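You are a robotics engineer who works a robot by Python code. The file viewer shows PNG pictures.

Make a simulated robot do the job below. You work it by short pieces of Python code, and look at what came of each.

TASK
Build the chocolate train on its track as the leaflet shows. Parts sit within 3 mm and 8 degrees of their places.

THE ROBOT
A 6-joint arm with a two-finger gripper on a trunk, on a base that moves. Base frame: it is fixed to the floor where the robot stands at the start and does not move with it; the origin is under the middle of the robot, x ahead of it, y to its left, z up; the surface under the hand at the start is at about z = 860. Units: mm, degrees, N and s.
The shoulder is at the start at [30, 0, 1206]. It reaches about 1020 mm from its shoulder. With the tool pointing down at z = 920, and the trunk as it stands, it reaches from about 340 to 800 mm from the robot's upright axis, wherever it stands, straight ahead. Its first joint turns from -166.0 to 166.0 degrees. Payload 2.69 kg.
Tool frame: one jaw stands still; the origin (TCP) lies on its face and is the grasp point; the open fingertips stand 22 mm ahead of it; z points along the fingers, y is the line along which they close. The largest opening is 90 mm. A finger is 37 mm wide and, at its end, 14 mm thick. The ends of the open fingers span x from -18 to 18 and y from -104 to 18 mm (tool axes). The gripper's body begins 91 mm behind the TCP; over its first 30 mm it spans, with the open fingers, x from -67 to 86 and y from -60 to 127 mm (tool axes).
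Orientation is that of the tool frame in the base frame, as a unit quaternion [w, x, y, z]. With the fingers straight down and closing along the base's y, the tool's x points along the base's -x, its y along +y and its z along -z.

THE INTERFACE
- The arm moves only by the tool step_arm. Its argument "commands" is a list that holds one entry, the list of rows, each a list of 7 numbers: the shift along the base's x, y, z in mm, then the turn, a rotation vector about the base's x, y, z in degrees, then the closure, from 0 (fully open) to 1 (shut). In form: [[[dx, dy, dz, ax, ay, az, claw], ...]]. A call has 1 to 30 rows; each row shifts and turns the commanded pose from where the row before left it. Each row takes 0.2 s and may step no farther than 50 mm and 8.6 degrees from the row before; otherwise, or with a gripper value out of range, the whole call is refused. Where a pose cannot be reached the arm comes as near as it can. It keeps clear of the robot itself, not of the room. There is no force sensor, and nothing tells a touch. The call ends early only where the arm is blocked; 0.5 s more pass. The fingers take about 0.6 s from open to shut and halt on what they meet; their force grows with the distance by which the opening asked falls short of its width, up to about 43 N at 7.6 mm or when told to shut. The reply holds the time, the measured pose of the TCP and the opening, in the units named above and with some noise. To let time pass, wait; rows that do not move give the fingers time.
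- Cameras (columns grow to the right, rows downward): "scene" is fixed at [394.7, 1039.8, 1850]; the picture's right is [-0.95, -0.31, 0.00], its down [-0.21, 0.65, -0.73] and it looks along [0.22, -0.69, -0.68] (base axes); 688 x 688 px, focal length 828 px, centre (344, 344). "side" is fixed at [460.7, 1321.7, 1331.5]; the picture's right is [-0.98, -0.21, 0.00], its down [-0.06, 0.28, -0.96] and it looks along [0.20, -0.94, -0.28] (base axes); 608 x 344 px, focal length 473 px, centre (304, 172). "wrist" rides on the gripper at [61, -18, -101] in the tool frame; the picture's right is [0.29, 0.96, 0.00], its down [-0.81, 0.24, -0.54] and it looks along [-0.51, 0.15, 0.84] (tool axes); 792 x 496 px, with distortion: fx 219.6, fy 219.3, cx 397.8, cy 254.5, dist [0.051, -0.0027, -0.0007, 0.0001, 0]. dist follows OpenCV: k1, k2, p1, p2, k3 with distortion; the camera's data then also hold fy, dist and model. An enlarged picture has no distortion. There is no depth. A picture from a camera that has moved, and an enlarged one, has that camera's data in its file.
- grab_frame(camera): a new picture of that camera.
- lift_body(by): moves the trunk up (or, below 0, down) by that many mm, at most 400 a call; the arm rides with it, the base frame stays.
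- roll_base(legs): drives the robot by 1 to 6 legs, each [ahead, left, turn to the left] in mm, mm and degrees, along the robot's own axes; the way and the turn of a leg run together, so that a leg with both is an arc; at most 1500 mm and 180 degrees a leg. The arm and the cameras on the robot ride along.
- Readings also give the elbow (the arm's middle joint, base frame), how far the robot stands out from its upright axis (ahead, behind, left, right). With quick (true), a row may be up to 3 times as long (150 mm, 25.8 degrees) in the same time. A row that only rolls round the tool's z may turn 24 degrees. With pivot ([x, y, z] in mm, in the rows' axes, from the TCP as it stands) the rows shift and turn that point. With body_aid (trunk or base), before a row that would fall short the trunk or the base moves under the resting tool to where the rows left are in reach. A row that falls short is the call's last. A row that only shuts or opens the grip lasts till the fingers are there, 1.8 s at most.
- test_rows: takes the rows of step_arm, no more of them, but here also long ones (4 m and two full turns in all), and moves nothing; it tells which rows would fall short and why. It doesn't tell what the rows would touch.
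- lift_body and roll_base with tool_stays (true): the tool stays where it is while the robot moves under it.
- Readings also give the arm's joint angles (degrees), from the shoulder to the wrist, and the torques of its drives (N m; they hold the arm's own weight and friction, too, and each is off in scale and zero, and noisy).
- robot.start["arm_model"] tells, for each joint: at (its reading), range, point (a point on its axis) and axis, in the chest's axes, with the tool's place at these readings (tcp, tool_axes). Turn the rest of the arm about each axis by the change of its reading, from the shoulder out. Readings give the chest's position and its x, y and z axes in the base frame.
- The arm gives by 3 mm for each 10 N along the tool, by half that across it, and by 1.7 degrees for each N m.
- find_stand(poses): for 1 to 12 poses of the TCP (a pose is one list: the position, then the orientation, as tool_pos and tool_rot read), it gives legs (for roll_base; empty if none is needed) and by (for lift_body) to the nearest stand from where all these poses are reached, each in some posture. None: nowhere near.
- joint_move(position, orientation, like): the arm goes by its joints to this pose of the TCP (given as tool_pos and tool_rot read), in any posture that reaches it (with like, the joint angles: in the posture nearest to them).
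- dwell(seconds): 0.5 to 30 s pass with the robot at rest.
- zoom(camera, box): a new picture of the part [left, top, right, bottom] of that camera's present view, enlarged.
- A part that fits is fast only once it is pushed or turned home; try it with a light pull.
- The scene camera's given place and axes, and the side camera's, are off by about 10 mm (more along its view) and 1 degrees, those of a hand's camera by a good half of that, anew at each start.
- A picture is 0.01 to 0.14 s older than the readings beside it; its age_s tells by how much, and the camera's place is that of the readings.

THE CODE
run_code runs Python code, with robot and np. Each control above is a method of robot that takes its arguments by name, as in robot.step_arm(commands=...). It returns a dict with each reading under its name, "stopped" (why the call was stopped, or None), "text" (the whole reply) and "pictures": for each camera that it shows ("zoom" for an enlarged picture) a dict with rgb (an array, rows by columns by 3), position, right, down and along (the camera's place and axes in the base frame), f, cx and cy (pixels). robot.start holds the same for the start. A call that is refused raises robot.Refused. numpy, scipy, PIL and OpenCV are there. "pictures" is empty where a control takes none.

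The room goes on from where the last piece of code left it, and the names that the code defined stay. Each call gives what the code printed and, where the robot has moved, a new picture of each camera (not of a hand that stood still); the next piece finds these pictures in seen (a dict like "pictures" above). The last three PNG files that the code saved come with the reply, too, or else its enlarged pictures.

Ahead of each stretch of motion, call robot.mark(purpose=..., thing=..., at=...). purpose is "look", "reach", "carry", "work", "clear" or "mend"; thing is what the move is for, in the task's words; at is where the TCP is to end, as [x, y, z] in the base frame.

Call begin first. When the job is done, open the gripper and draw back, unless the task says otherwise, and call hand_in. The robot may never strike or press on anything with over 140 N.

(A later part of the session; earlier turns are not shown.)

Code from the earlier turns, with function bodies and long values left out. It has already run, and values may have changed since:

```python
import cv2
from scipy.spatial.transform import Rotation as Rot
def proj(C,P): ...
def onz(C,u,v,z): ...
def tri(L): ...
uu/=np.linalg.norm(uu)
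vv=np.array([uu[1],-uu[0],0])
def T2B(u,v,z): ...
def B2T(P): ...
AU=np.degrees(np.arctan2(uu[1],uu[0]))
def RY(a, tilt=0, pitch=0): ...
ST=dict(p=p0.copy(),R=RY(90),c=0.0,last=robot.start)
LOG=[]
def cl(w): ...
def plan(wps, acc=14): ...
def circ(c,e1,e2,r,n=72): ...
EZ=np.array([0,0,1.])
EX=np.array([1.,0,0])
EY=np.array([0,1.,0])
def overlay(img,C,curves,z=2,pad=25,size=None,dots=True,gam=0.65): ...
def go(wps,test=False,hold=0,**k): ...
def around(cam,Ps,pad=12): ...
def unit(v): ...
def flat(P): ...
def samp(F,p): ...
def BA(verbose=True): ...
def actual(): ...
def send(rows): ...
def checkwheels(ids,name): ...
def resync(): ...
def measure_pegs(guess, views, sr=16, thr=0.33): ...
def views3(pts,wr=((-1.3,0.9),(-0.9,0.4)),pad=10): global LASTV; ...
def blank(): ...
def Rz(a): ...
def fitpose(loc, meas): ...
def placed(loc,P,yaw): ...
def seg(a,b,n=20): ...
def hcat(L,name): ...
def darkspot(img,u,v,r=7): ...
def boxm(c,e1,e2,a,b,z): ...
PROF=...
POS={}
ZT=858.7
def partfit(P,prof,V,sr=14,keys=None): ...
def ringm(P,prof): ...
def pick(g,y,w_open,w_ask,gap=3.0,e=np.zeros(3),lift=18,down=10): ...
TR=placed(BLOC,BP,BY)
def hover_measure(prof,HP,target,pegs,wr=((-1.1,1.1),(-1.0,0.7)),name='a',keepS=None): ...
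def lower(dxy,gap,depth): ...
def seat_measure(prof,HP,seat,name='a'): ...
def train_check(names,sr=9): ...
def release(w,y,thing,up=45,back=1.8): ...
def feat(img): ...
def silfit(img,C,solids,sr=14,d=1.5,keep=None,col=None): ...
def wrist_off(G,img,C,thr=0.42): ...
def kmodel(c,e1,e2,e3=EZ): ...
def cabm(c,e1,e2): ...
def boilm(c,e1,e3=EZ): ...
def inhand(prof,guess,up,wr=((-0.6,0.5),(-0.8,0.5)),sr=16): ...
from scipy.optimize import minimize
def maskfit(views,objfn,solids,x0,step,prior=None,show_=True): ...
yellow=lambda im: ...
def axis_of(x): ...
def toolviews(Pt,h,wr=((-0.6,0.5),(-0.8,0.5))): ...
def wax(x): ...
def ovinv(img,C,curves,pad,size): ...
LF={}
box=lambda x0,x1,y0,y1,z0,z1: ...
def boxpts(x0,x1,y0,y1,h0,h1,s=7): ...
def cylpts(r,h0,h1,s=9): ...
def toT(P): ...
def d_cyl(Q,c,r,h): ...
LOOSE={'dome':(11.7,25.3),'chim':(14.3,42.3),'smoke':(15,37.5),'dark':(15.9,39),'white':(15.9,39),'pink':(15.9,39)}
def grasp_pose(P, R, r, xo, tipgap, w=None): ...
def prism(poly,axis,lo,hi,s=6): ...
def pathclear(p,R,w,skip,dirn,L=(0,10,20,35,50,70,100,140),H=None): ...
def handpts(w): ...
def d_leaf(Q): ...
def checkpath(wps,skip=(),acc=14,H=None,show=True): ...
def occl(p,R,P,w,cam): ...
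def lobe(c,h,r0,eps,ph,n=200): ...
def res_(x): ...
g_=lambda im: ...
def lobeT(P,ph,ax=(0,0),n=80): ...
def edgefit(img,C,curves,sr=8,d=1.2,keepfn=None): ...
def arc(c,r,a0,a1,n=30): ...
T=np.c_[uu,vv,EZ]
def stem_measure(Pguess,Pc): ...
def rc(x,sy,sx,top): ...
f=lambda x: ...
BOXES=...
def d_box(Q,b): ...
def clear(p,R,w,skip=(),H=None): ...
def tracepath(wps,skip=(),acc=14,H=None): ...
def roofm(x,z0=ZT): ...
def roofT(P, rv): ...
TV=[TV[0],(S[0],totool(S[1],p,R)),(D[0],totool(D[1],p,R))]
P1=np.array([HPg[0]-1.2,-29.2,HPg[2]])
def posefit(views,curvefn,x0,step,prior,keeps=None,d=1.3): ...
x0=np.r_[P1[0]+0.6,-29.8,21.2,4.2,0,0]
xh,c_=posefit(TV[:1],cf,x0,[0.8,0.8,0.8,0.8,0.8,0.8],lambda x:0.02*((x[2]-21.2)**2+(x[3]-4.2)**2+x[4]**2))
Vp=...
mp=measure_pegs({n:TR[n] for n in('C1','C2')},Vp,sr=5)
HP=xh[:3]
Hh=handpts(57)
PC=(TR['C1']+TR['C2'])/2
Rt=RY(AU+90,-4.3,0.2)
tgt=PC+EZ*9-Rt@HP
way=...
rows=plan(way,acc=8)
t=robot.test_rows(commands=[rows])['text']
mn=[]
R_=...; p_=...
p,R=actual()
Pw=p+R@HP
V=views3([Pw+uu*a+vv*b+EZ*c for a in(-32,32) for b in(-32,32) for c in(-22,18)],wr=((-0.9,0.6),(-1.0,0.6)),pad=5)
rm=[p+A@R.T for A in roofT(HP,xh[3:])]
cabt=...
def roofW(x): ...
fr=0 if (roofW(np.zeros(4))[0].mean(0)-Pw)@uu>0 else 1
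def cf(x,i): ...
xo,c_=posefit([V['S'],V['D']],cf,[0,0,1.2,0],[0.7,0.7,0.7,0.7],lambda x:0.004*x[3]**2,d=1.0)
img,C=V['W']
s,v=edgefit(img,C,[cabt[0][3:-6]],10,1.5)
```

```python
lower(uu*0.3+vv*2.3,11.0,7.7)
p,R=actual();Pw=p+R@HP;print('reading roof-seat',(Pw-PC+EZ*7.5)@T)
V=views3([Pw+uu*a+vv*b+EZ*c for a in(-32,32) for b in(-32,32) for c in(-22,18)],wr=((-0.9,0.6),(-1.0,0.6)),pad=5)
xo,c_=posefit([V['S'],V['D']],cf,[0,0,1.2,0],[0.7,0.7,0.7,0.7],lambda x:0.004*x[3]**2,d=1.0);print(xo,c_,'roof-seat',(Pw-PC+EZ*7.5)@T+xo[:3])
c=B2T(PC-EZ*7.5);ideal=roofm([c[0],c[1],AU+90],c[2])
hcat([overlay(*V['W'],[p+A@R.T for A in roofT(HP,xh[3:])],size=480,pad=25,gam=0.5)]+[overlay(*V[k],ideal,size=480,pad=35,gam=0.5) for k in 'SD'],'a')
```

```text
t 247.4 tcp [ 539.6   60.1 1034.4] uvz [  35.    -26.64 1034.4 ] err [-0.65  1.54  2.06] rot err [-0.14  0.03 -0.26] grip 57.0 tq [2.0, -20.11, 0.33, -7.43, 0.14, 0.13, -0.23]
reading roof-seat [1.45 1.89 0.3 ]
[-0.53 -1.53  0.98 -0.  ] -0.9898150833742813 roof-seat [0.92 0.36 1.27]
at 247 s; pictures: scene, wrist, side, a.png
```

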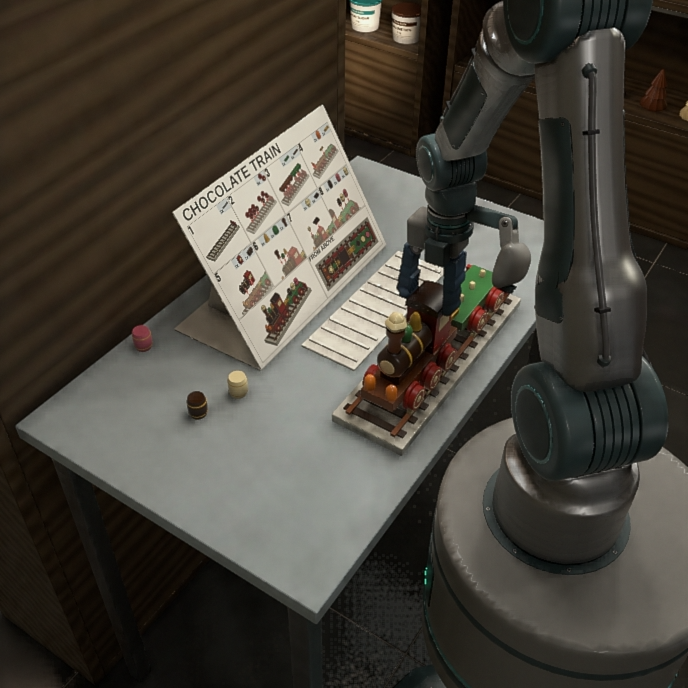

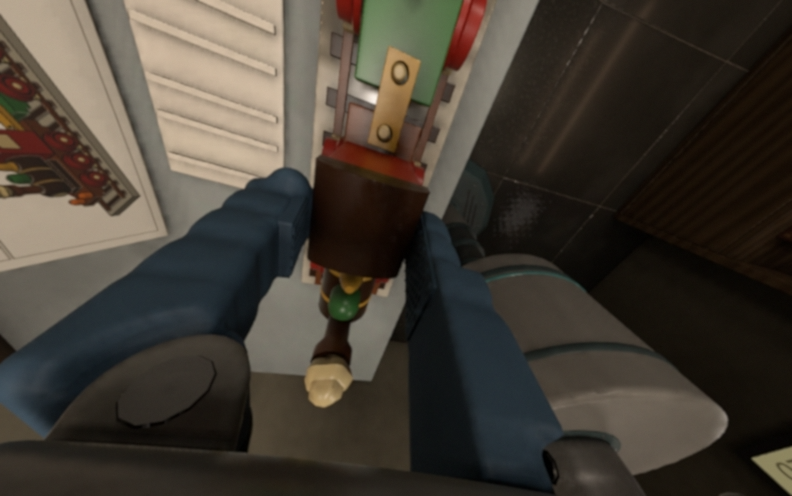

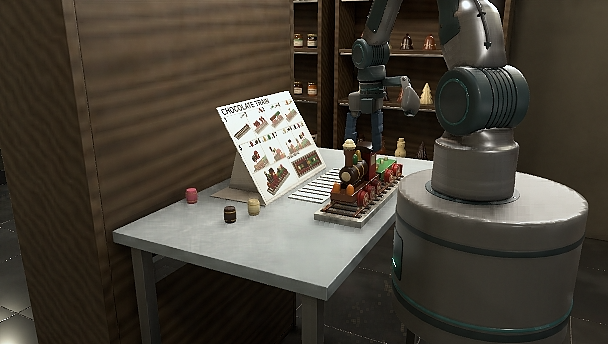

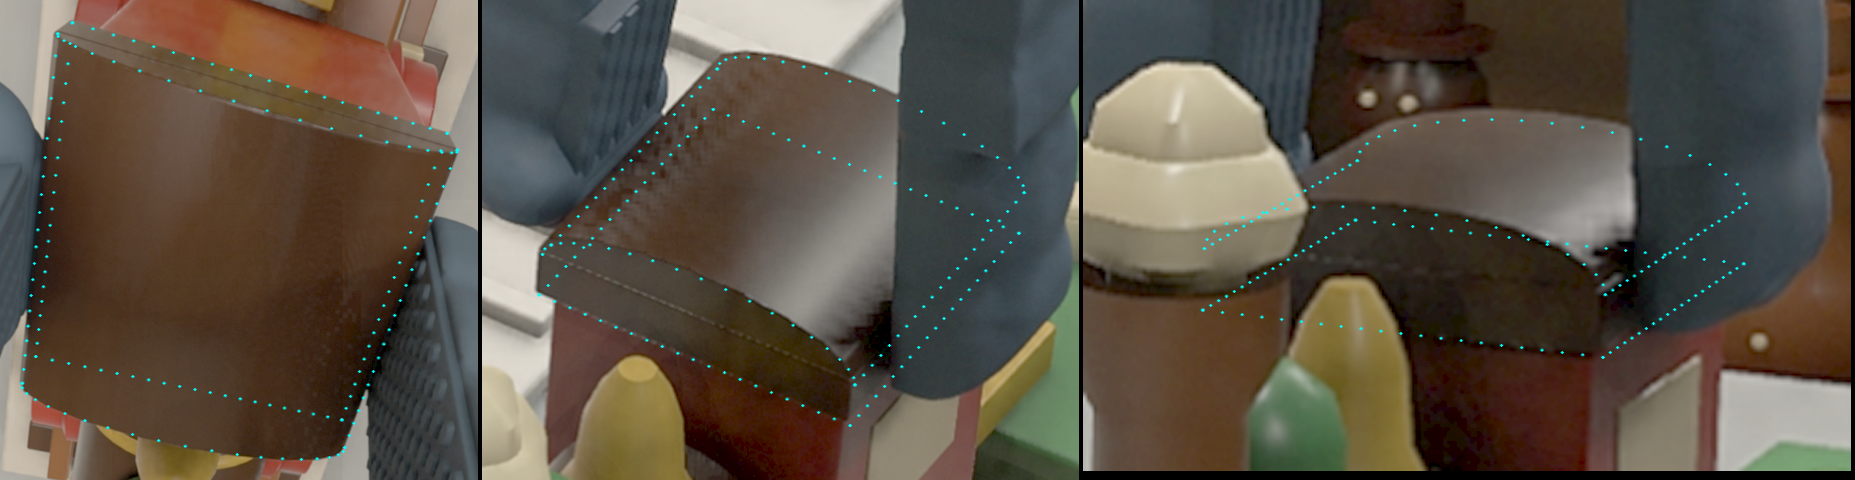

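```python
BOXES['cab']=(3.3,61.6,-29,29,1029)
def pathmin(way,w=None,skip=(),acc=14,H=None,head=0,tail=0,extra=None):
    rows=plan(way,acc=acc);t=robot.test_rows(commands=[rows[:30]])['text'];p_=ST['p'].copy();R_=ST['R'].copy();mn=[]
    for i,r in enumerate(rows):
        for f in (0.5,0.5):
            p_=p_+np.array(r[:3])*f;R_=Rot.from_rotvec(np.radians(r[3:6])*f).as_matrix()@R_
            if head<=i<len(rows)-tail:
                Hh=H or handpts(90*(1-r[6]));c=clear(p_,R_,0,skip,Hh);mn.append(min((v[0],k,v[1],i) for k,v in c.items()))
    print(len(rows),'rows',t[:150],sorted(mn)[:4]);return 'every row' in t,min(mn)[0]
Rg=RY(AU+90);yg=unit(flat(Rg[:,1]));g=POS['dark']+yg*15.9+EZ*30
yb=unit(flat(ST['R'][:,1]))
mkrel=lambda P0,up:[dict(p=P0+EZ*2+yb*1.8,v=3,r=1),dict(p=P0+yb*1.8+EZ*(up-14),v=16,r=0),dict(p=P0+yb*1.8+EZ*up,r=13)]
hov=g+yg*3.4+EZ*42
way=[dict(p=T2B(90,105,1078),c=cl(55),r=50),dict(p=hov+EZ*45,R=Rg,c=cl(40),r=40),dict(p=hov,v=26)]
c0=ST['c'];ST['c']=cl(66);ok,m_=pathmin(mkrel(ST['p'],40)+way,head=4,tail=2);ST['c']=c0
assert ok and m_>12
send([[0,0,-0.8,0,0,0,ST['c']]])
release(66,yb,'roof',up=40)
robot.mark(purpose='reach',thing='dark barrel',at=g.tolist())
go(mkrel(ST['p'],40)+way)
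def barrel_hover(n):
    V=views3([POS[n],POS[n]+EZ*70],wr=((-0.7,0.5),(-0.8,0.6)),pad=12);pf=partfit(POS[n],PROF['barrel'],V,sr=18)
    p,R=actual();fj=[p+np.array([[x,0,22.3] for x in np.linspace(-16.5,16.5,10)])@R.T]
    hcat([overlay(*V[k],ringm(POS[n],PROF['barrel'])+fj,size=520,pad=40,gam=0.55) for k in 'WSD'],'a');print('arm err',(p-ST['p'])@T);return pf,p-ST['p']
pf,ae=barrel_hover('dark')
Pb=[PC+uu*a+vv*b+EZ*c for a in(-32,32) for b in(-32,32) for c in(-22,12)];S=around('scene',Pb,5);D=around('side',Pb,5)
hcat([overlay(*S,ideal,size=480,pad=35,gam=0.5),overlay(*D,ideal,size=480,pad=35,gam=0.5)],'b')
```

```text
16 rows every row is in reach [(22.5, 'fix', 'cab', 4), (23.2, 'fix', 'cab', 4), (25.1, 'fix', 'cab', 5), (32.2, 'fix', 'cab', 5)]
t 247.9 tcp [ 538.3   59.2 1033.3] uvz [  33.79  -27.66 1033.3 ] err [-1.95  0.64  1.76] rot err [-0.07 -0.06 -0.26] grip 57.0 tq [2.19, -19.56, 0.28, -6.68, 0.01, 0.12, -0.15]
t 248.6 tcp [ 538.5   59.  1032.8] uvz [  33.65  -27.41 1032.8 ] err [-1.75  0.44  1.26] rot err [ 0.09 -0.09 -0.27] grip 65.9 tq [1.64, -19.82, 0.61, -7.62, -0.02, 0.13, -0.13]
t 252.5 tcp [864.5 266.5 931. ] uvz [320.1  231.98 931.  ] err [-0.33  1.77  0.3 ] rot err [ 0.27  0.21 -0.07] grip 39.4 tq [1.89, -27.95, 0.67, -7.84, 0.12, 0.11, -0.24]
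 W[-6.6, 0.4]0.57 d=[0.42 1.1 ] S[1.0, -1.6]0.43 d=[-0.59  0.16] D[-0.2, 0.4]0.72 d=[ 0.41 -0.19]
arm err [ 1.17 -1.47  0.44]
at 253 s; pictures: scene, wrist, side, a.png, b.png
```

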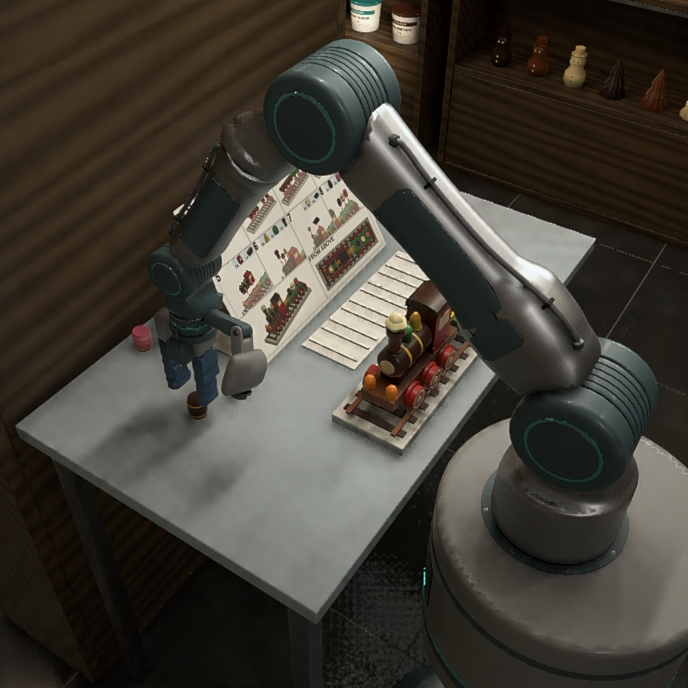

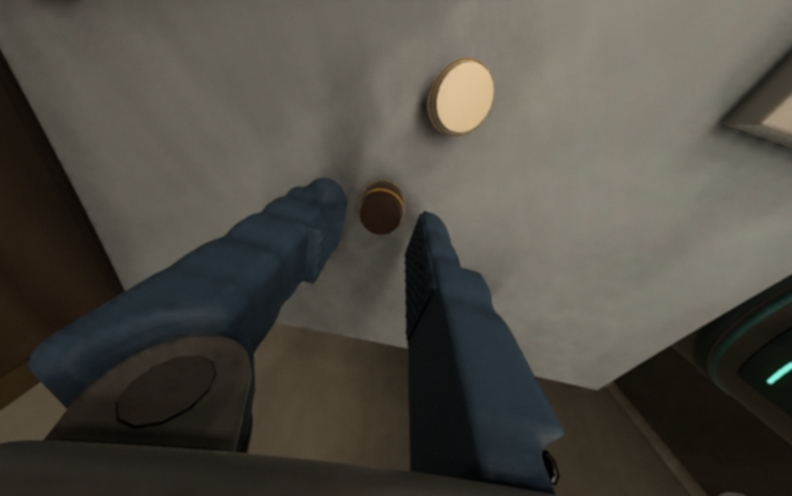

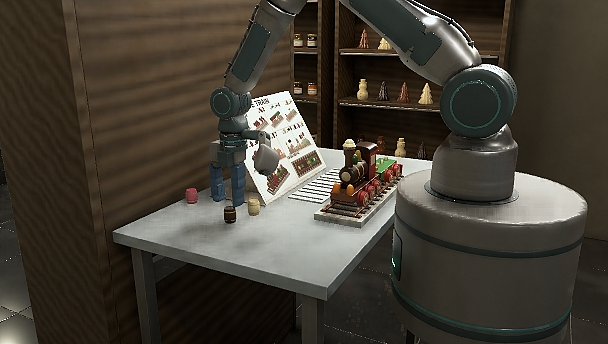

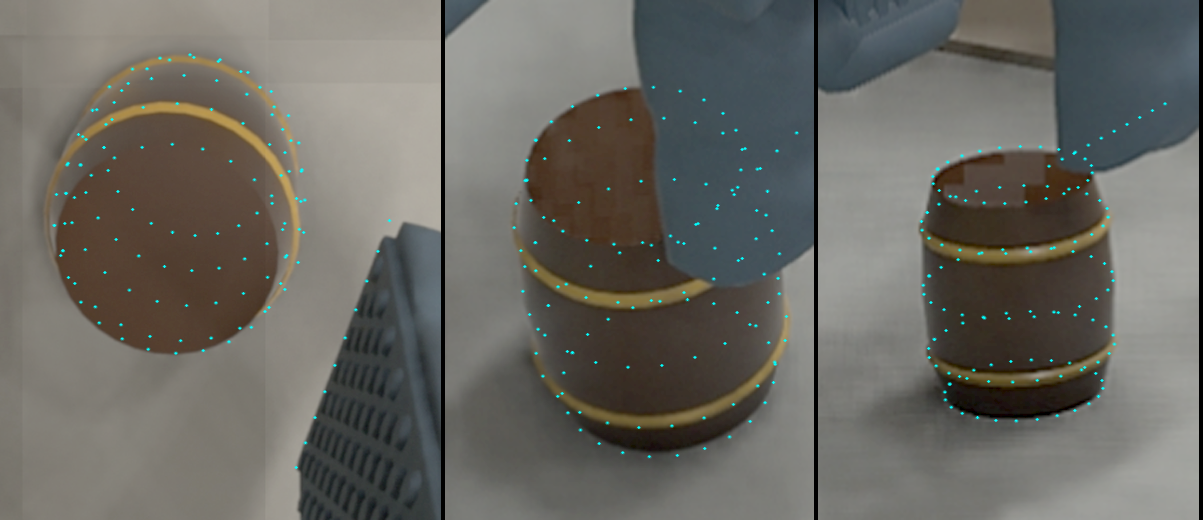

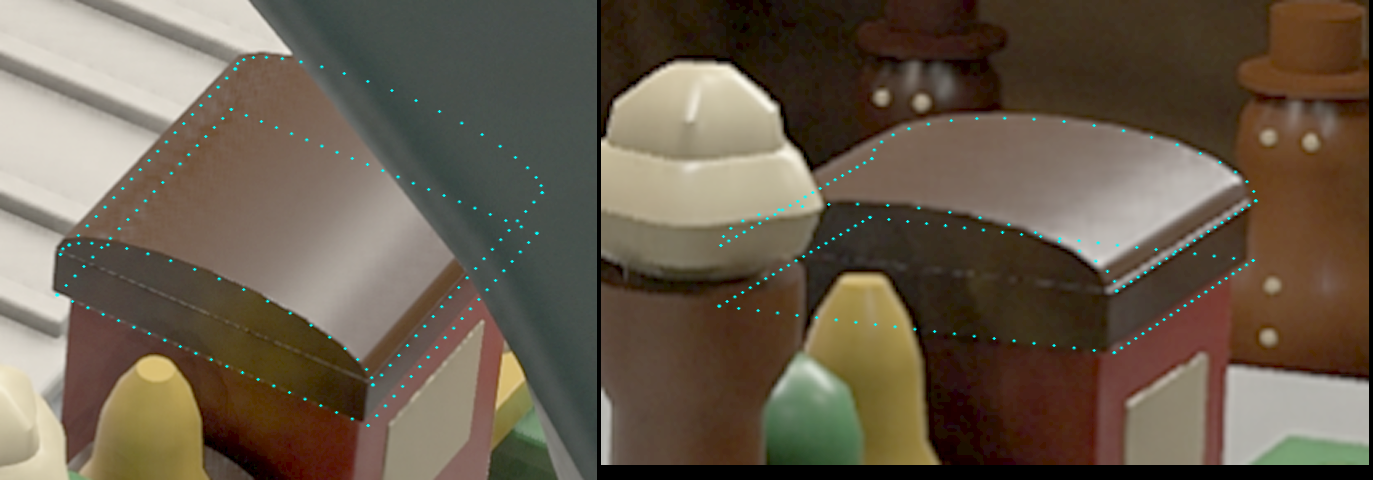

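```python
def barrel_pick(n,e,thing,dest,liftdir=np.zeros(3)):
    w,pg=pick(g,yg,40,26.5,gap=3.0,e=e,down=22)
    HPg=pg[1].T@(POS[n]-pg[0]);print(w,'expected in hand',HPg)
    robot.mark(purpose='carry',thing=thing,at=(TR[dest]+EZ*18.4-vv*16).tolist())
    go([dict(p=ST['p']+EZ*6,v=5,r=3),dict(p=ST['p']+EZ*22+liftdir,v=9)],acc=7)
    p,R=actual();P,sc,im=inhand(PROF['barrel'],HPg,R.T@EZ);print(P,sc,ST['last']['grip_width'])
    Pw=p+R@P;S=around('scene',[Pw,Pw+EZ*39],14);D=around('side',[Pw,Pw+EZ*39],10)
    hcat([im,overlay(*S,ringm(Pw,PROF['barrel']),size=460,pad=40,gam=0.55),overlay(*D,ringm(Pw,PROF['barrel']),size=460,pad=30,gam=0.55)],'a');return P
PROF['barrel']=[(12.9,0),(15.7,8),(15.8,19.5),(15.7,31),(13.1,39)]
HP=barrel_pick('dark',uu*0.6-vv*2.0+EZ*0.8,'dark barrel','G3')
```

```text
t 254.3 tcp [868.1 263.  888.2] uvz [317.68 236.38 888.2 ] err [-1.3   0.15  0.3 ] rot err [ 0.27  0.21 -0.07] grip 39.4 tq [2.08, -28.68, 0.65, -7.28, 0.13, 0.24, -0.2]
t 255.3 tcp [868.5 263.3 888.3] uvz [318.07 236.68 888.3 ] err [-0.9   0.45  0.4 ] rot err [-0.3   0.2  -0.17] grip 30.2 tq [1.16, -29.18, 0.42, -7.0, 0.04, 0.06, -0.14]
30.2 expected in hand [ -0.12 -15.13  29.27]
t 256.5 tcp [869.2 264.9 911.6] uvz [319.8  236.93 911.6 ] err [-0.2   2.05  1.7 ] rot err [-0.3   0.2  -0.17] grip 30.2 tq [1.69, -28.39, 0.59, -7.86, 0.04, 0.11, -0.14]
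[  0.08 -16.07  29.27] 0.545441 30.2
at 256 s; pictures: scene, wrist, side, a.png
```

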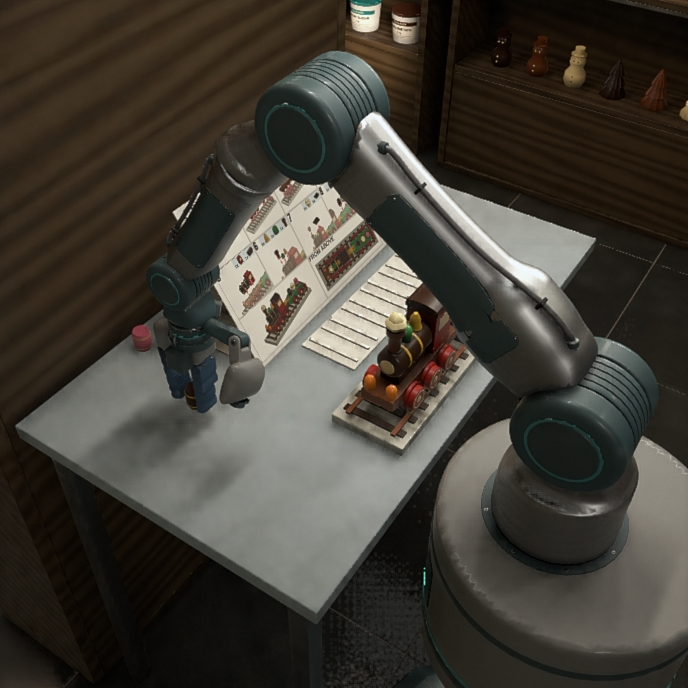

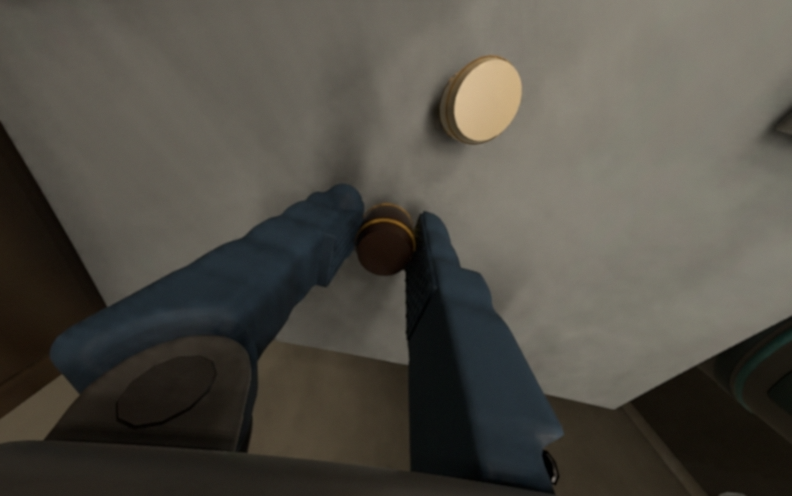

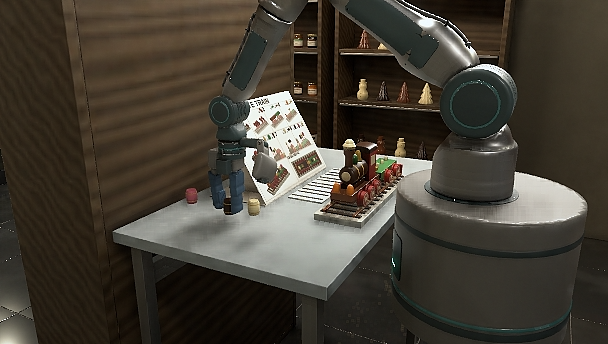

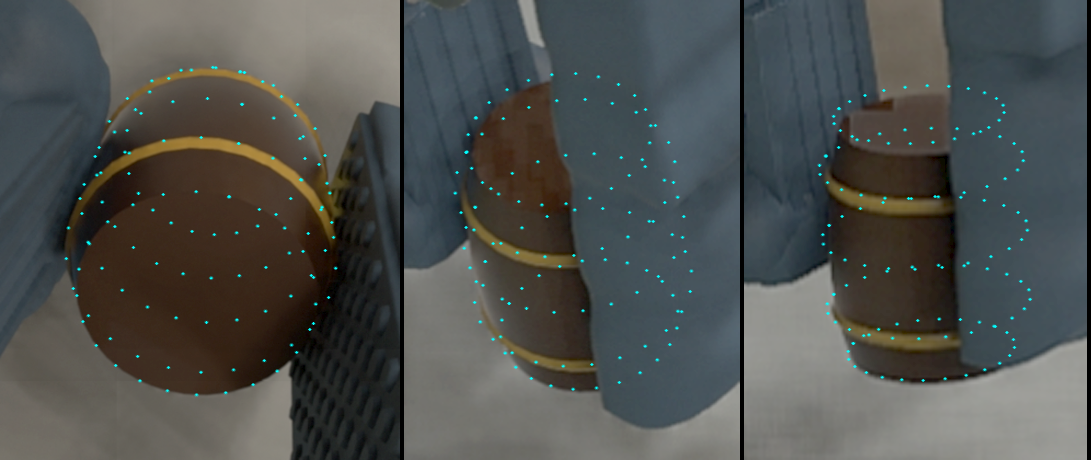

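```python
Rt=RY(AU+90)
def barrel_carry(n,dest,pegs,pre,HP):
    tgt=TR[dest]+EZ*10-Rt@HP
    way=pre+[dict(p=tgt+EZ*52+vv*14+uu*3,R=Rt,v=36,r=34),dict(p=tgt+EZ*14,v=18,r=7),dict(p=tgt,v=8)]
    Hh=handpts(30);Hh['part']=np.vstack([circ(HP-[0,0,h],EX,EY,r,16) for r,h in PROF['barrel']])
    ok,m_=pathmin(way,skip=(n,),acc=9,H=Hh,tail=4);assert ok and m_>12
    go(way,acc=9)
    p,R=actual();P,sc,im=inhand(PROF['barrel'],HP,R.T@EZ);print('in hand',P,sc)
    return hover_measure(PROF['barrel'],P,TR[dest],pegs),P
HP[2]=29.6
(Pw,Pa,Pf),HP=barrel_carry('dark','G3',['G2','G1'],[dict(p=T2B(290,185,1015),v=30,r=70),dict(p=T2B(10,112,1045),v=38,r=70)],HP)
```

```text
22 rows every row is in reach [(20.8, 'fix', 'cab', 14), (23.1, 'fix', 'cab', 14), (30.4, 'fix', 'cab', 13), (33.0, 'fix', 'white', 1)]
t 261.3 tcp [517.  -58.8 986. ] uvz [-85.64 -16.94 986.  ] err [0.19 0.57 1.6 ] rot err [-0.    0.   -0.17] grip 26.2 tq [1.58, -25.12, 0.41, -7.19, 0.08, 0.07, -0.14]
in hand [  0.74 -14.27  29.6 ] 0.12405966
G2 [0.62 1.32] 0.54; G1 [0.68 1.42] 0.49; S [-10.  10.] 0.12; D [-9.6 -8.4] 0.33; 
part-target: reading [-0.33 -1.94 11.8 ] wrist [-0.98 -3.31 11.8 ] fixed [14.25 -3.48 19.34]
at 261 s; pictures: scene, wrist, side, a.png
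```

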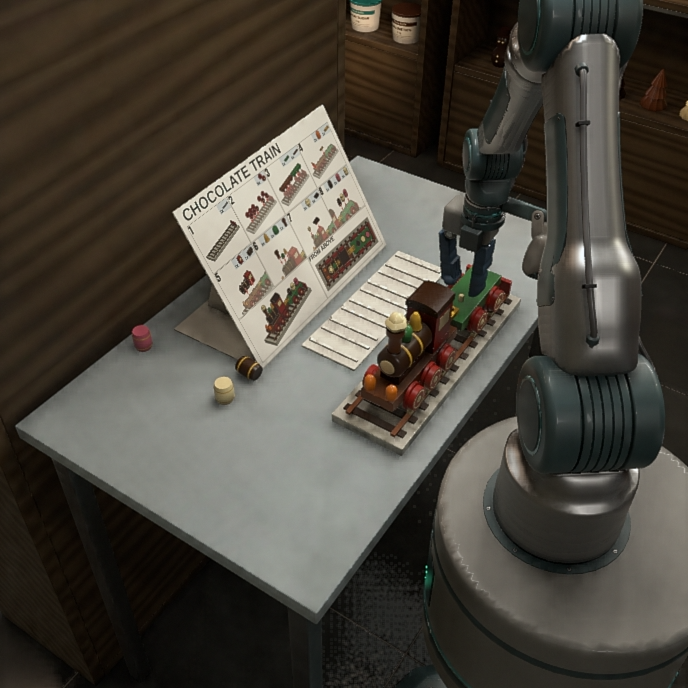

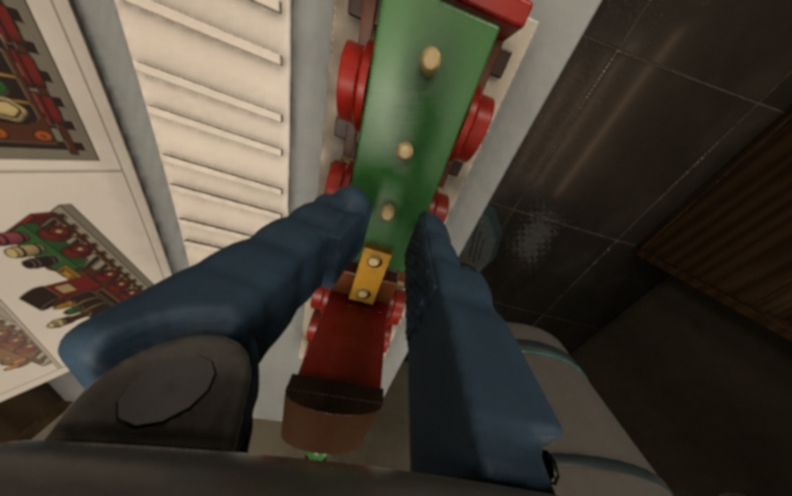

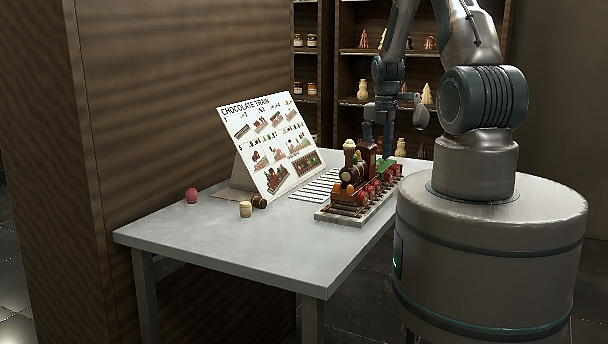

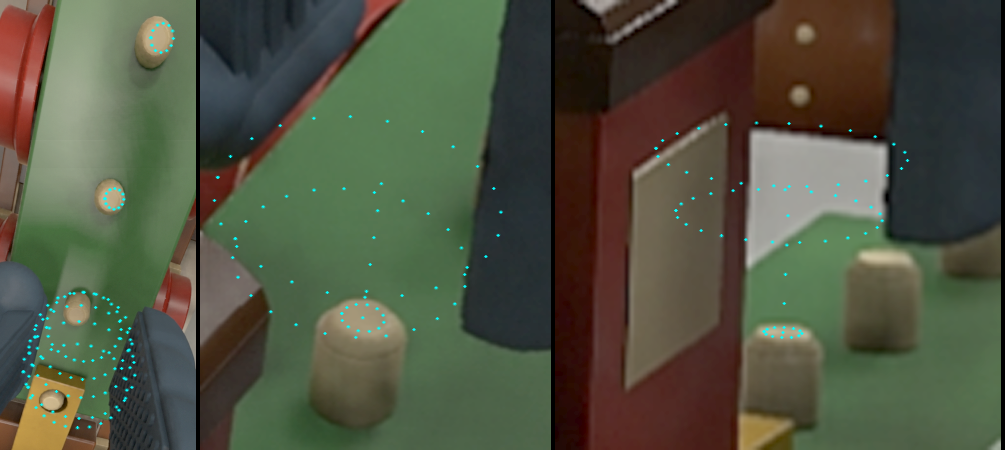

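```python
Pb=[T2B(a,b,ZT+h) for a in(160,300) for b in (205,300) for h in (0,45)]
Sm=around('scene',Pb,5);Dm=around('side',Pb,5)
m=[seg(LF['bot'],LF['top'],60)[:12],seg(LF['bot'],LF['basecorner'],40)[:16],circ(POS['white'],EX,EY,12.9,16)]
fr_=[np.array(Pb)]
hcat([overlay(*Sm,m+fr_,size=640,pad=5,gam=0.55),overlay(*Dm,m+fr_,size=520,pad=5,gam=0.55)],'a')
print(len(LOG));print(LOG[-1] if not isinstance(LOG[-1],dict) else {k:v for k,v in LOG[-1].items() if k not in('pictures',)})
print(ST['last']['text'])
```

```text
127
(array([516.81, -59.37, 984.4 ]), array([[-0.26, -0.96, -0.  ],
       [-0.96,  0.26,  0.  ],
       [-0.  , -0.  , -1.  ]]), {'stopped': None, 'text': "clock: 261.3\ntool_pos: [517.0, -58.8, 986.0]\ntool_rot: [0.0, -0.605, 0.796, 0.0]\ngrip_width: 26.2\njoint angles: [68.0, 34.2, 0.0, 113.0, 0.0, 32.6, -142.3]\njoint torques: [1.58, -25.12, 0.41, -7.19, 0.08, 0.07, -0.14]\nelbow: [427.4, 164.0, 1520.0]\njoints allow a turn about the tool's z of: [310.0, -30.0]\ntrunk travel left (down, up): [-275.0, 265.0]\nrobot x, y, heading: [295.8, 402.0, 0.0]\nstands out: [282.0, 270.0, 270.0, 552.0]\nchest position: [299.0, 401.9, 1206.8]\nchest axes: [[1.0, 0.0045, -0.0014], [-0.0044, 1.0, 0.0025], [0.0014, -0.0025, 1.0]]", 'clock': 261.3, 'tool_pos': [517.0, -58.8, 986.0], 'tool_rot': [0.0, -0.605, 0.796, 0.0], 'grip_width': 26.2, 'joint angles': [68.0, 34.2, 0.0, 113.0, 0.0, 32.6, -142.3], 'joint torques': [1.58, -25.12, 0.41, -7.19, 0.08, 0.07, -0.14], 'elbow': [427.4, 164.0, 1520.0], "joints allow a turn about the tool's z of": [310.0, -30.0], 'trunk travel left (down, up)': [-275.0, 265.0], 'robot x, y, heading': [295.8, 402.0, 0.0], 'stands out': [282.0, 270.0, 270.0, 552.0], 'chest position': [299.0, 401.9, 1206.8], 'chest axes': [[1.0, 0.0045, -0.0014], [-0.0044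, 1.0, 0.0025], [0.0014, -0.0025, 1.0]], 'pictures': {}})
clock: 261.3
tool_pos: [517.0, -58.8, 986.0]
tool_rot: [0.0, -0.605, 0.796, 0.0]
grip_width: 26.2
joint angles: [68.0, 34.2, 0.0, 113.0, 0.0, 32.6, -142.3]
joint torques: [1.58, -25.12, 0.41, -7.19, 0.08, 0.07, -0.14]
elbow: [427.4, 164.0, 1520.0]
joints allow a turn about the tool's z of: [310.0, -30.0]
trunk travel left (down, up): [-275.0, 265.0]
robot x, y, heading: [295.8, 402.0, 0.0]
stands out: [282.0, 270.0, 270.0, 552.0]
chest position: [299.0, 401.9, 1206.8]
chest axes: [[1.0, 0.0045, -0.0014], [-0.0044, 1.0, 0.0025], [0.0014, -0.0025, 1.0]]
at 261 s; pictures: a.png
```

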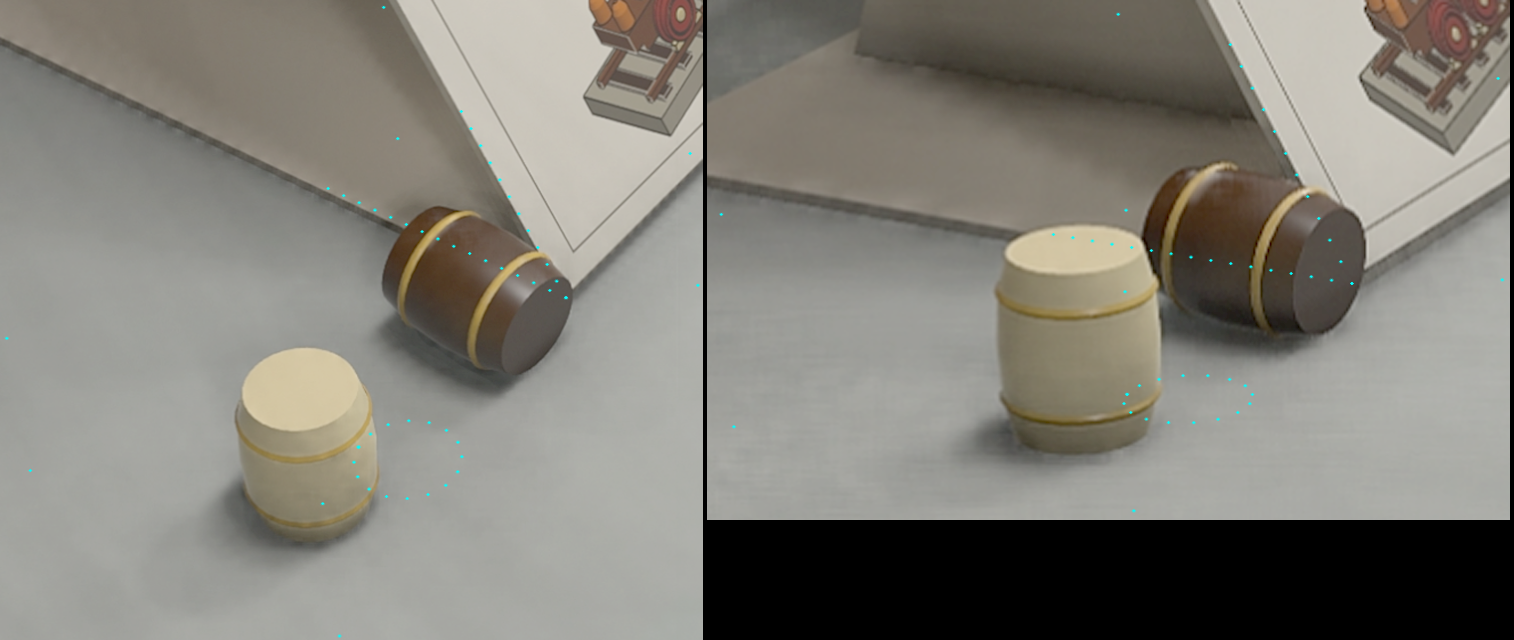

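```python
for i,(p_,R_,r) in enumerate(LOG):
    print(i,r['clock'],np.round(B2T(np.array(r['tool_pos']))).astype(int),r['grip_width'],r['stopped'] or '',r['joint angles'][2],r['joint angles'][4],r['chest position'][2])
```

```text
0 3.0 [ 76 145 967] 29.6  0.0 0.1 1206.0
1 4.7 [ 68 151 893] 17.7  0.0 0.2 1206.0
2 5.7 [ 68 151 893] 10.6  0.0 0.0 1206.0
3 8.1 [141   1 923] 10.6  0.0 -0.1 1204.1
4 9.1 [140  -1 914] 10.6  0.0 -0.1 1204.1
5 9.6 [142   1 913] 22.5  0.0 -0.1 1204.1
6 12.7 [  2 150 893] 10.6  0.0 0.5 1205.5
7 15.2 [ 90   0 914] 10.6  0.0 -0.3 1205.4
8 15.8 [ 90   0 914] 22.6  0.0 -0.3 1204.7
9 19.5 [-60 150 894] 10.6  0.0 -0.3 1205.8
10 21.9 [ 38   0 926] 10.6  0.0 -0.1 1206.1
11 22.7 [ 35   0 915] 10.6  0.0 0.0 1206.1
12 23.3 [ 35   0 915] 21.7  0.0 -0.1 1206.1
13 26.2 [-124  153  894] 10.4  0.0 -0.3 1205.5
14 28.7 [-76   4 928] 10.4  0.0 -0.5 1205.5
15 29.5 [-78   2 916] 10.4  0.0 -0.6 1205.4
16 30.3 [-78   0 913] 21.5  0.0 -0.6 1205.3
17 33.2 [-187  153  894] 10.4  0.0 -0.3 1206.2
18 35.5 [-143    1  927] 4.7  0.0 -0.2 1206.2
19 36.9 [-142    2  913] 4.7  0.0 -0.2 1206.2
20 38.0 [-142    2  913] 21.8  0.0 -0.2 1206.2
21 43.0 [421  -3 931] 67.7  0.0 -0.1 1205.8
22 47.5 [-139   -7  962] 29.6  0.0 -0.4 1205.8
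23 49.3 [-143   -6  909] 8.5  0.0 0.5 1205.8
24 51.0 [-142    1  919] 8.5  0.0 -0.1 1205.8
25 51.9 [-141    1  909] 8.5  0.0 0.0 1205.8
26 52.7 [-141    1  908] 21.8  0.0 0.1 1205.8
27 57.0 [422  -3 927] 68.0  0.0 2.2 1205.7
28 59.3 [413  -2 913] 64.1  0.0 2.1 1205.7
29 60.3 [414  -2 913] 58.9  0.0 2.1 1205.7
30 61.4 [413  -2 926] 58.9  0.0 2.2 1205.7
31 64.8 [135   3 978] 58.9  0.0 5.7 1206.1
32 66.4 [136   1 959] 58.9  0.0 5.8 1206.2
33 68.4 [ 139    1 1032] 66.7  0.0 4.9 1205.0
34 75.5 [431 268 927] 59.3  0.0 2.7 1205.2
35 77.2 [429 274 910] 50.0  0.0 2.7 1204.9
36 78.4 [430 273 924] 50.0  0.0 2.4 1206.6
37 83.2 [-82   0 977] 44.5  0.0 4.2 1205.2
38 87.6 [426 321 921] 64.8  0.0 1.2 1206.5
39 89.0 [424 319 899] 56.9  0.0 1.1 1206.5
40 90.3 [424 320 920] 56.9  0.0 1.3 1206.5
41 96.0 [-115   28  967] 56.9  0.0 0.9 1204.7
42 97.3 [-116   29  949] 56.9  0.0 0.9 1204.7
43 97.9 [-115   27  948] 56.9  0.0 1.0 1204.7
44 98.7 [-116   27  948] 66.1  0.0 1.4 1204.7
45 102.6 [266 103 916] 27.1  0.0 -0.3 1206.5
46 103.8 [262 100 883] 27.1  0.0 -0.4 1206.5
47 104.8 [262  99 883] 15.2  0.0 -0.2 1206.5
48 105.7 [259 100 897] 15.2  0.0 -0.2 1206.5
49 108.6 [173  27 973] 15.2  0.0 -0.3 1206.2
50 109.9 [173  27 956] 15.2  0.0 -0.3 1206.2
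51 111.4 [174  27 956] 25.3  0.0 -0.2 1206.2
52 115.7 [349 311 916] 25.3  0.0 0.3 1206.1
53 117.2 [346 310 883] 25.3  0.0 0.3 1206.1
54 118.2 [346 310 883] 15.3  0.0 -0.3 1206.1
55 119.3 [345 311 896] 15.3  0.0 -0.3 1206.1
56 123.8 [186 -18 973] 15.3  0.0 -0.6 1205.8
57 125.0 [184 -18 956] 15.3  0.0 -0.6 1205.8
58 126.0 [185 -18 956] 24.6  0.0 -0.5 1205.8
59 129.7 [446 131 901] 27.1  0.0 16.0 1206.3
60 131.0 [446 131 883] 27.1  0.0 18.6 1206.3
61 131.8 [446 130 883] 20.7  0.0 18.4 1206.3
62 132.7 [445 130 896] 20.7  0.0 16.6 1206.3
63 138.0 [-28   9 974] 20.7  0.0 10.2 1205.5
64 139.4 [-26   8 957] 20.7  0.0 11.2 1205.5
65 140.3 [-25  10 956] 27.9  0.0 11.1 1205.5
66 145.9 [279 329 974] 62.0  0.0 -0.1 1205.7
67 147.6 [277 332 934] 62.0  0.0 0.0 1205.7
68 148.6 [278 332 935] 53.4  0.0 0.0 1205.7
69 149.6 [278 333 950] 53.4  0.0 0.0 1205.7
70 154.5 [  34  -29 1026] 53.4  0.0 -0.1 1206.3
71 155.9 [  33  -27 1009] 53.4  0.0 -0.1 1206.3
72 156.7 [  33  -27 1009] 53.4  0.0 -0.1 1207.3
73 157.5 [  34  -26 1012] 53.4  0.0 0.0 1206.8
74 158.1 [  33  -26 1009] 53.4  0.0 -0.2 1206.8
75 158.9 [  34  -27 1007] 62.0  0.0 -0.2 1206.8
76 162.6 [336 120 961] 58.5  0.0 -0.1 1207.5
77 164.5 [336 127 887] 58.5  0.0 -0.1 1207.5
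78 165.5 [336 127 889] 46.6  0.0 0.0 1207.5
79 166.5 [337 128 903] 46.6  0.0 0.1 1207.5
80 170.5 [109 -24 981] 46.6  0.0 0.4 1206.9
81 171.7 [110 -25 963] 46.6  0.0 0.3 1206.9
82 172.5 [111 -23 962] 46.6  0.0 -0.2 1206.9
83 173.2 [111 -24 962] 56.5  0.0 -0.3 1206.9
84 178.6 [342 424 919] 26.3  0.0 5.2 1205.9
85 180.2 [339 425 884] 26.3  0.0 5.3 1205.9
86 180.9 [338 426 885] 14.9  0.0 5.3 1205.9
87 181.9 [341 425 900] 15.1  0.0 5.3 1205.9
88 187.2 [  87   -4 1042] 15.1  0.0 -9.4 1205.7
89 188.6 [  85   -5 1022] 15.1  0.0 -9.9 1205.7
90 189.5 [  86   -6 1024] 25.8  0.0 -10.2 1205.7
91 193.3 [223 275 921] 32.8  0.0 -26.2 1205.2
92 195.0 [213 281 884] 32.8  0.0 -28.2 1205.2
93 196.0 [212 281 886] 22.1  0.0 -29.0 1205.2
94 197.3 [219 279 906] 22.1  0.0 -27.7 1205.2
95 201.5 [ 114   -8 1042] 22.1  0.0 -25.2 1204.6
96 202.8 [ 115   -9 1023] 22.1  0.0 -27.5 1204.6
97 203.6 [ 115  -10 1023] 31.5  0.0 -27.4 1204.6
98 206.6 [245 158 934] 36.0  0.0 -0.4 1205.4
99 208.0 [245 158 908] 36.0  0.0 -0.3 1205.4
100 208.8 [245 159 907] 27.6  0.0 0.7 1205.4
101 210.1 [246 158 928] 27.6  0.0 0.7 1205.4
102 213.6 [ 144  -16 1064] 27.6  0.0 0.0 1205.4
103 214.9 [ 146  -13 1046] 27.6  0.0 0.0 1205.4
104 215.4 [ 145  -14 1044] 27.6  0.0 0.0 1205.4
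105 216.4 [ 145  -11 1044] 35.6  0.0 0.0 1205.4
106 220.8 [456 412 920] 40.7  0.0 0.1 1206.1
107 222.2 [453 414 888] 40.7  0.0 0.1 1206.1
108 222.9 [454 414 888] 30.1  0.0 0.1 1206.1
109 224.2 [453 412 910] 30.1  0.0 0.1 1206.0
110 229.7 [ 139  -16 1079] 30.1  0.0 0.3 1205.1
111 230.5 [ 142  -13 1071] 30.1  0.0 0.2 1205.1
112 231.8 [ 140  -15 1056] 29.6  0.0 0.4 1205.2
113 232.8 [ 139  -16 1055] 38.8  0.0 0.4 1205.1
114 237.1 [126 138 913] 65.7  0.0 -9.7 1205.6
115 238.5 [129 140 882] 65.7  0.0 -11.0 1205.6
116 239.7 [129 140 882] 57.0  0.0 -10.8 1205.6
117 241.1 [130 142 906] 57.0  0.0 -9.8 1205.6
118 246.0 [  34  -31 1052] 57.0  0.0 -5.0 1205.5
119 247.4 [  35  -27 1034] 57.0  0.0 -5.3 1205.5
120 247.9 [  34  -28 1033] 57.0  0.0 -5.0 1205.5
121 248.6 [  34  -27 1033] 65.9  0.0 -5.0 1205.5
122 252.5 [320 232 931] 39.4  0.0 0.3 1205.4
123 254.3 [318 236 888] 39.4  0.0 0.3 1205.4
124 255.3 [318 237 888] 30.2  0.0 -0.4 1205.4
125 256.5 [320 237 912] 30.2  0.0 -0.4 1205.4
126 261.3 [-86 -17 986] 26.2  0.0 0.0 1206.8
at 261 s; pictures: none, as the robot has not moved
```

```python
def bframe(x):
    # x: u,v,h of the centre, base angle of the direction to the top end, rise of the top end
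    a,b=np.radians(x[3:5]);t=np.array([np.cos(a)*np.cos(b),np.sin(a)*np.cos(b),np.sin(b)]);return T2B(x[0],x[1],ZT+x[2]),t
def bcurves(c,t,C,full=False):
    v=unit(C['p']-c);e1=unit(v-(v@t)*t);e2=np.cross(t,e1)
    A=lambda h,r,a0,a1,n=30:(lambda s:c+t*(h-19.5)+r*(np.cos(s)[:,None]*e1+np.sin(s)[:,None]*e2))(np.radians(np.linspace(a0,a1,n)))
    near,far=(39,0) if v@t>0 else (0,39)
    hs=np.linspace(9.5,29.5,14);side=lambda s:np.array([c+t*(h-19.5)+s*e2*(15.7-2.7*((h-19.5)/19.5)**2) for h in hs])
    return [A(near,13.0,-180,180,44),A(far,13.0,-70,70,20),side(1),side(-1)],[A(8,15.6,-85,85),A(31,15.6,-85,85)]
def yel(img):
    f=cv2.GaussianBlur(img.astype(np.float32),(0,0),1.0)+6;return np.clip((f[...,1]-f[...,2])/(f[...,0]+f[...,1]+f[...,2])*2+np.log(f[...,1]/30)*0.25,0,1)
def barrelfit(views,x0,step,prior,dark=True):
    Fs=[np.log(cv2.GaussianBlur(img.astype(np.float32),(0,0),1.0)+12) for img,C in views];Y=[yel(img)[...,None].repeat(3,2) for img,C in views]
    def cost(x):
        c,t=bframe(x);s=0
        for (img,C),F,Yy in zip(views,Fs,Y):
            ed,ho=bcurves(c,t,C);P=[];N=[]
            for cu in ed:
                q=proj(C,cu);g_=np.gradient(q,axis=0);n=np.c_[g_[:,1],-g_[:,0]];n/=np.linalg.norm(n,axis=1)[:,None]+1e-9;P.append(q);N.append(n)
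            P=np.vstack(P);N=np.vstack(N);s-=np.tanh(np.linalg.norm(samp(F,P+N*1.2)-samp(F,P-N*1.2),axis=1)/0.7).mean()
            s-=samp(Yy,proj(C,np.vstack(ho)))[:,0].mean()*(1.5 if dark else 1.0)
        return s+prior(x)
    x=np.array(x0,float)
    for s in (1,0.6,0.25): x=minimize(cost,x,method='Nelder-Mead',options=dict(initial_simplex=np.vstack([x,x+np.diag(step)*s]),xatol=0.02,fatol=1e-5,maxfev=900)).x
    return x,cost(x)
fS=ovinv(*Sm,m+fr_,5,640);fD=ovinv(*Dm,m+fr_,5,520)
Ptop=tri([(Sm[1],*fS(537,326)),(Dm[1],*fD(1329-707,270))]);print('top face centre',B2T(Ptop)-[0,0,ZT])
Wt=tri([(Sm[1],*fS(302,390)),(Dm[1],*fD(1075-707,250))]);print('white top',B2T(Wt)-[0,0,ZT])
res=[]
for a in (150,158,166,174,182):
    t=np.array([np.cos(np.radians(a)),np.sin(np.radians(a)),0]);c=B2T(Ptop-t*19.5)
    res.append(barrelfit([Sm,Dm],[c[0],c[1],15.7,a,-1],[1,1,0.5,3,3],lambda x:0.05*(x[2]-15.7)**2))
for r in res: print(np.round(r[0],2),round(float(r[1]),3))
XD=min(res,key=lambda r:r[1])[0];c,t=bframe(XD)
P=flat(Wt)+EZ*ZT;pf=partfit(P,PROF['barrel'],dict(S=Sm,D=Dm),sr=6);POS['white']=P+pf['S'][0]*0.6+pf['D'][0]*0.1;print(B2T(POS['white']))
hcat([overlay(*v,sum(bcurves(c,t,v[1]),[])+ringm(POS['white'],PROF['barrel']),size=600,pad=25,gam=0.55) for v in (Sm,Dm)],'a')
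```

```text
top face centre [204.81 219.46  14.74]
white top [269.67 236.95  37.82]
[203.28 238.74  15.5  160.98  -2.77] -2.818
[203.2  238.77  15.45 160.85  -2.84] -2.818
[203.26 238.74  15.49 160.86  -2.77] -2.819
[203.22 238.73  15.47 160.88  -2.69] -2.818
[203.32 238.69  15.54 160.9   -2.78] -2.818
 S[-0.6, 0.6]0.48 d=[ 0.26 -0.01] D[-0.4, 1.0]0.68 d=[ 1.08 -0.52]
[269.93 236.89 858.7 ]
at 261 s; pictures: a.png
```

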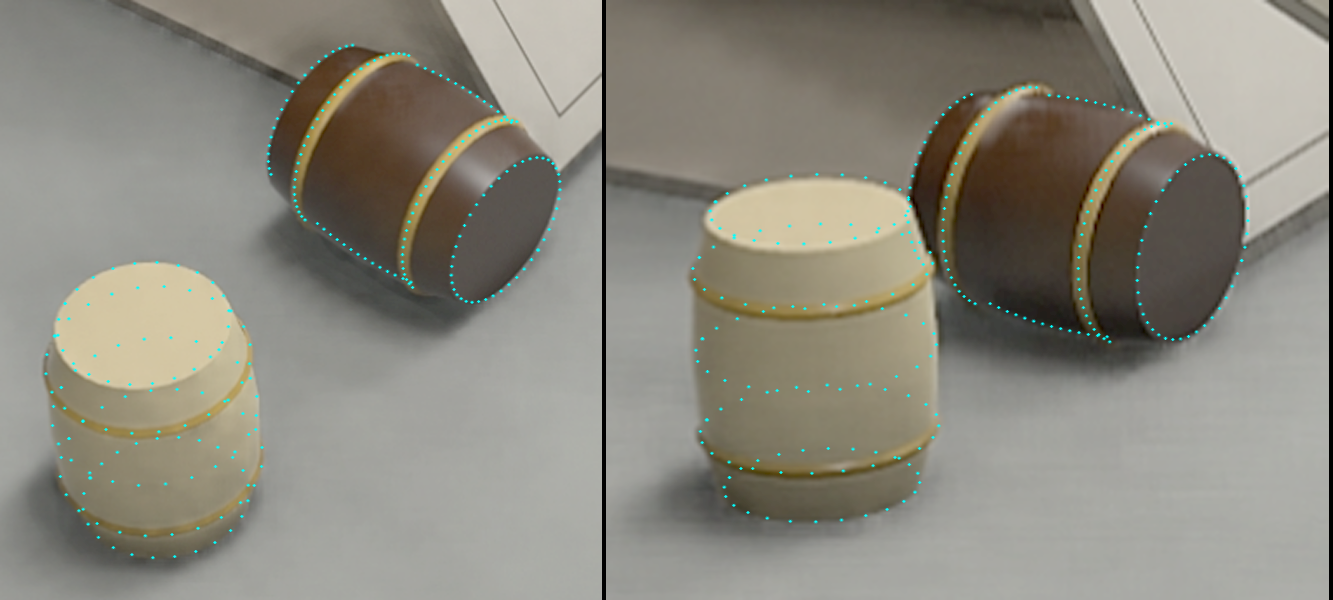

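```python
PROF['barrel']=[(12.9,0),(15.6,8),(15.7,19),(15.6,30),(13.0,38)]
cD,tD=bframe(XD);LOOSE.pop('dark')
R1=RY(XD[3],0,10);y1=R1[:,1];HC1=np.array([4.,-19.0,8.2])   # barrel centre in the tool frame
g1=flat(cD)+EZ*(ZT+15.6)-R1@HC1
low=lambda p,R,w:{k:round(float((p+A@R.T)[:,2].min()-ZT),1) for k,A in handpts(w).items()}
dir1=unit(EZ+uu*0.36)
print('stage 1',B2T(g1),low(g1,R1,46),pathclear(g1+y1*3,R1,46,(),dir1,(0,10,20,35,50,70,100,130)))
SP=T2B(262,128,ZT+15.6);aT=95.
R1b=RY(aT,0,10);g1b=SP-R1b@HC1;print('lay down',B2T(g1b),clear(g1b,R1b,46))
R2=RY(aT+90,0,60);HC2=np.array([-7.5,-15.7,9.0]);t2=np.array([np.cos(np.radians(aT)),np.sin(np.radians(aT)),0])
print('lean',-R2[:,2]@t2);g2=SP+t2*4-R2@HC2;print('stage 2',B2T(g2),low(g2,R2,40),clear(g2,R2,40))
R3=RY(AU+90,0,-30);g3=TR['G3']+EZ*(-11.6+23)-R3@HC2;print('place',B2T(g3),{k:round(v+ZT-933.2,1) for k,v in low(g3,R3,31).items()},clear(g3,R3,40,(('fix','wagon'),('mov','wagon'))))
def testposes(L):
    p_=ST['p'];R_=ST['R'];rows=[]
    for p,R in L: rows.append([*map(float,p-p_),*map(float,np.degrees(Rot.from_matrix(R@R_.T).as_rotvec())),0.5]);p_,R_=p,R
    return robot.test_rows(commands=[rows])['text']
print(testposes([(T2B(10,112,1045),ST['R']),(g1+dir1*90,R1),(g1,R1),(g1b+EZ*15,R1b),(g1b,R1b),(g1b+EZ*60,RY(aT+45,0,35)),(g2+EZ*40,R2),(g2,R2),(g2+EZ*80,RY(175,0,15)),(T2B(230,120,1020),R3),(T2B(10,112,1060),R3),(g3+EZ*50,R3),(g3,R3)]));blank()
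```

```text
stage 1 [209.86 220.13 881.68] {'fix': -2.2, 'mov': 0.6, 'body': 102.5, 'dummy': 93.8, 'cam': 122.9} {'fix': (10.8, 'leaf', 0), 'mov': (4.0, 'leaf', 0), 'body': (14.4, 'leaf', 0), 'dummy': (62.2, 'chassis', 0), 'cam': (37.3, 'leaf', 0)}
lay down [281.68 126.42 881.68] {'fix': (75.5, 'white'), 'mov': (59.6, 'white'), 'body': (73.0, 'white'), 'dummy': (132.4, 'white'), 'cam': (49.5, 'chassis')}
lean 0.8660254037844386
stage 2 [264.08 110.48 885.3 ] {'fix': -0.6, 'mov': -1.0, 'body': 31.8, 'dummy': 21.7, 'cam': 105.6} {'fix': (47.5, 'track'), 'mov': (45.3, 'white'), 'body': (113.2, 'white'), 'dummy': (79.7, 'track'), 'cam': (128.1, 'chassis')}
place [-97.31 -16.6  960.24] {'fix': -1.5, 'mov': -0.4, 'body': 88.7, 'dummy': 97.1, 'cam': 64.1} {'fix': (45.0, 'track'), 'mov': (46.2, 'track'), 'body': (76.9, 'wagon'), 'dummy': (97.2, 'wagon'), 'cam': (57.6, 'wagon')}
every row is in reach
at 261 s; pictures: scene, wrist, side, z.png
```

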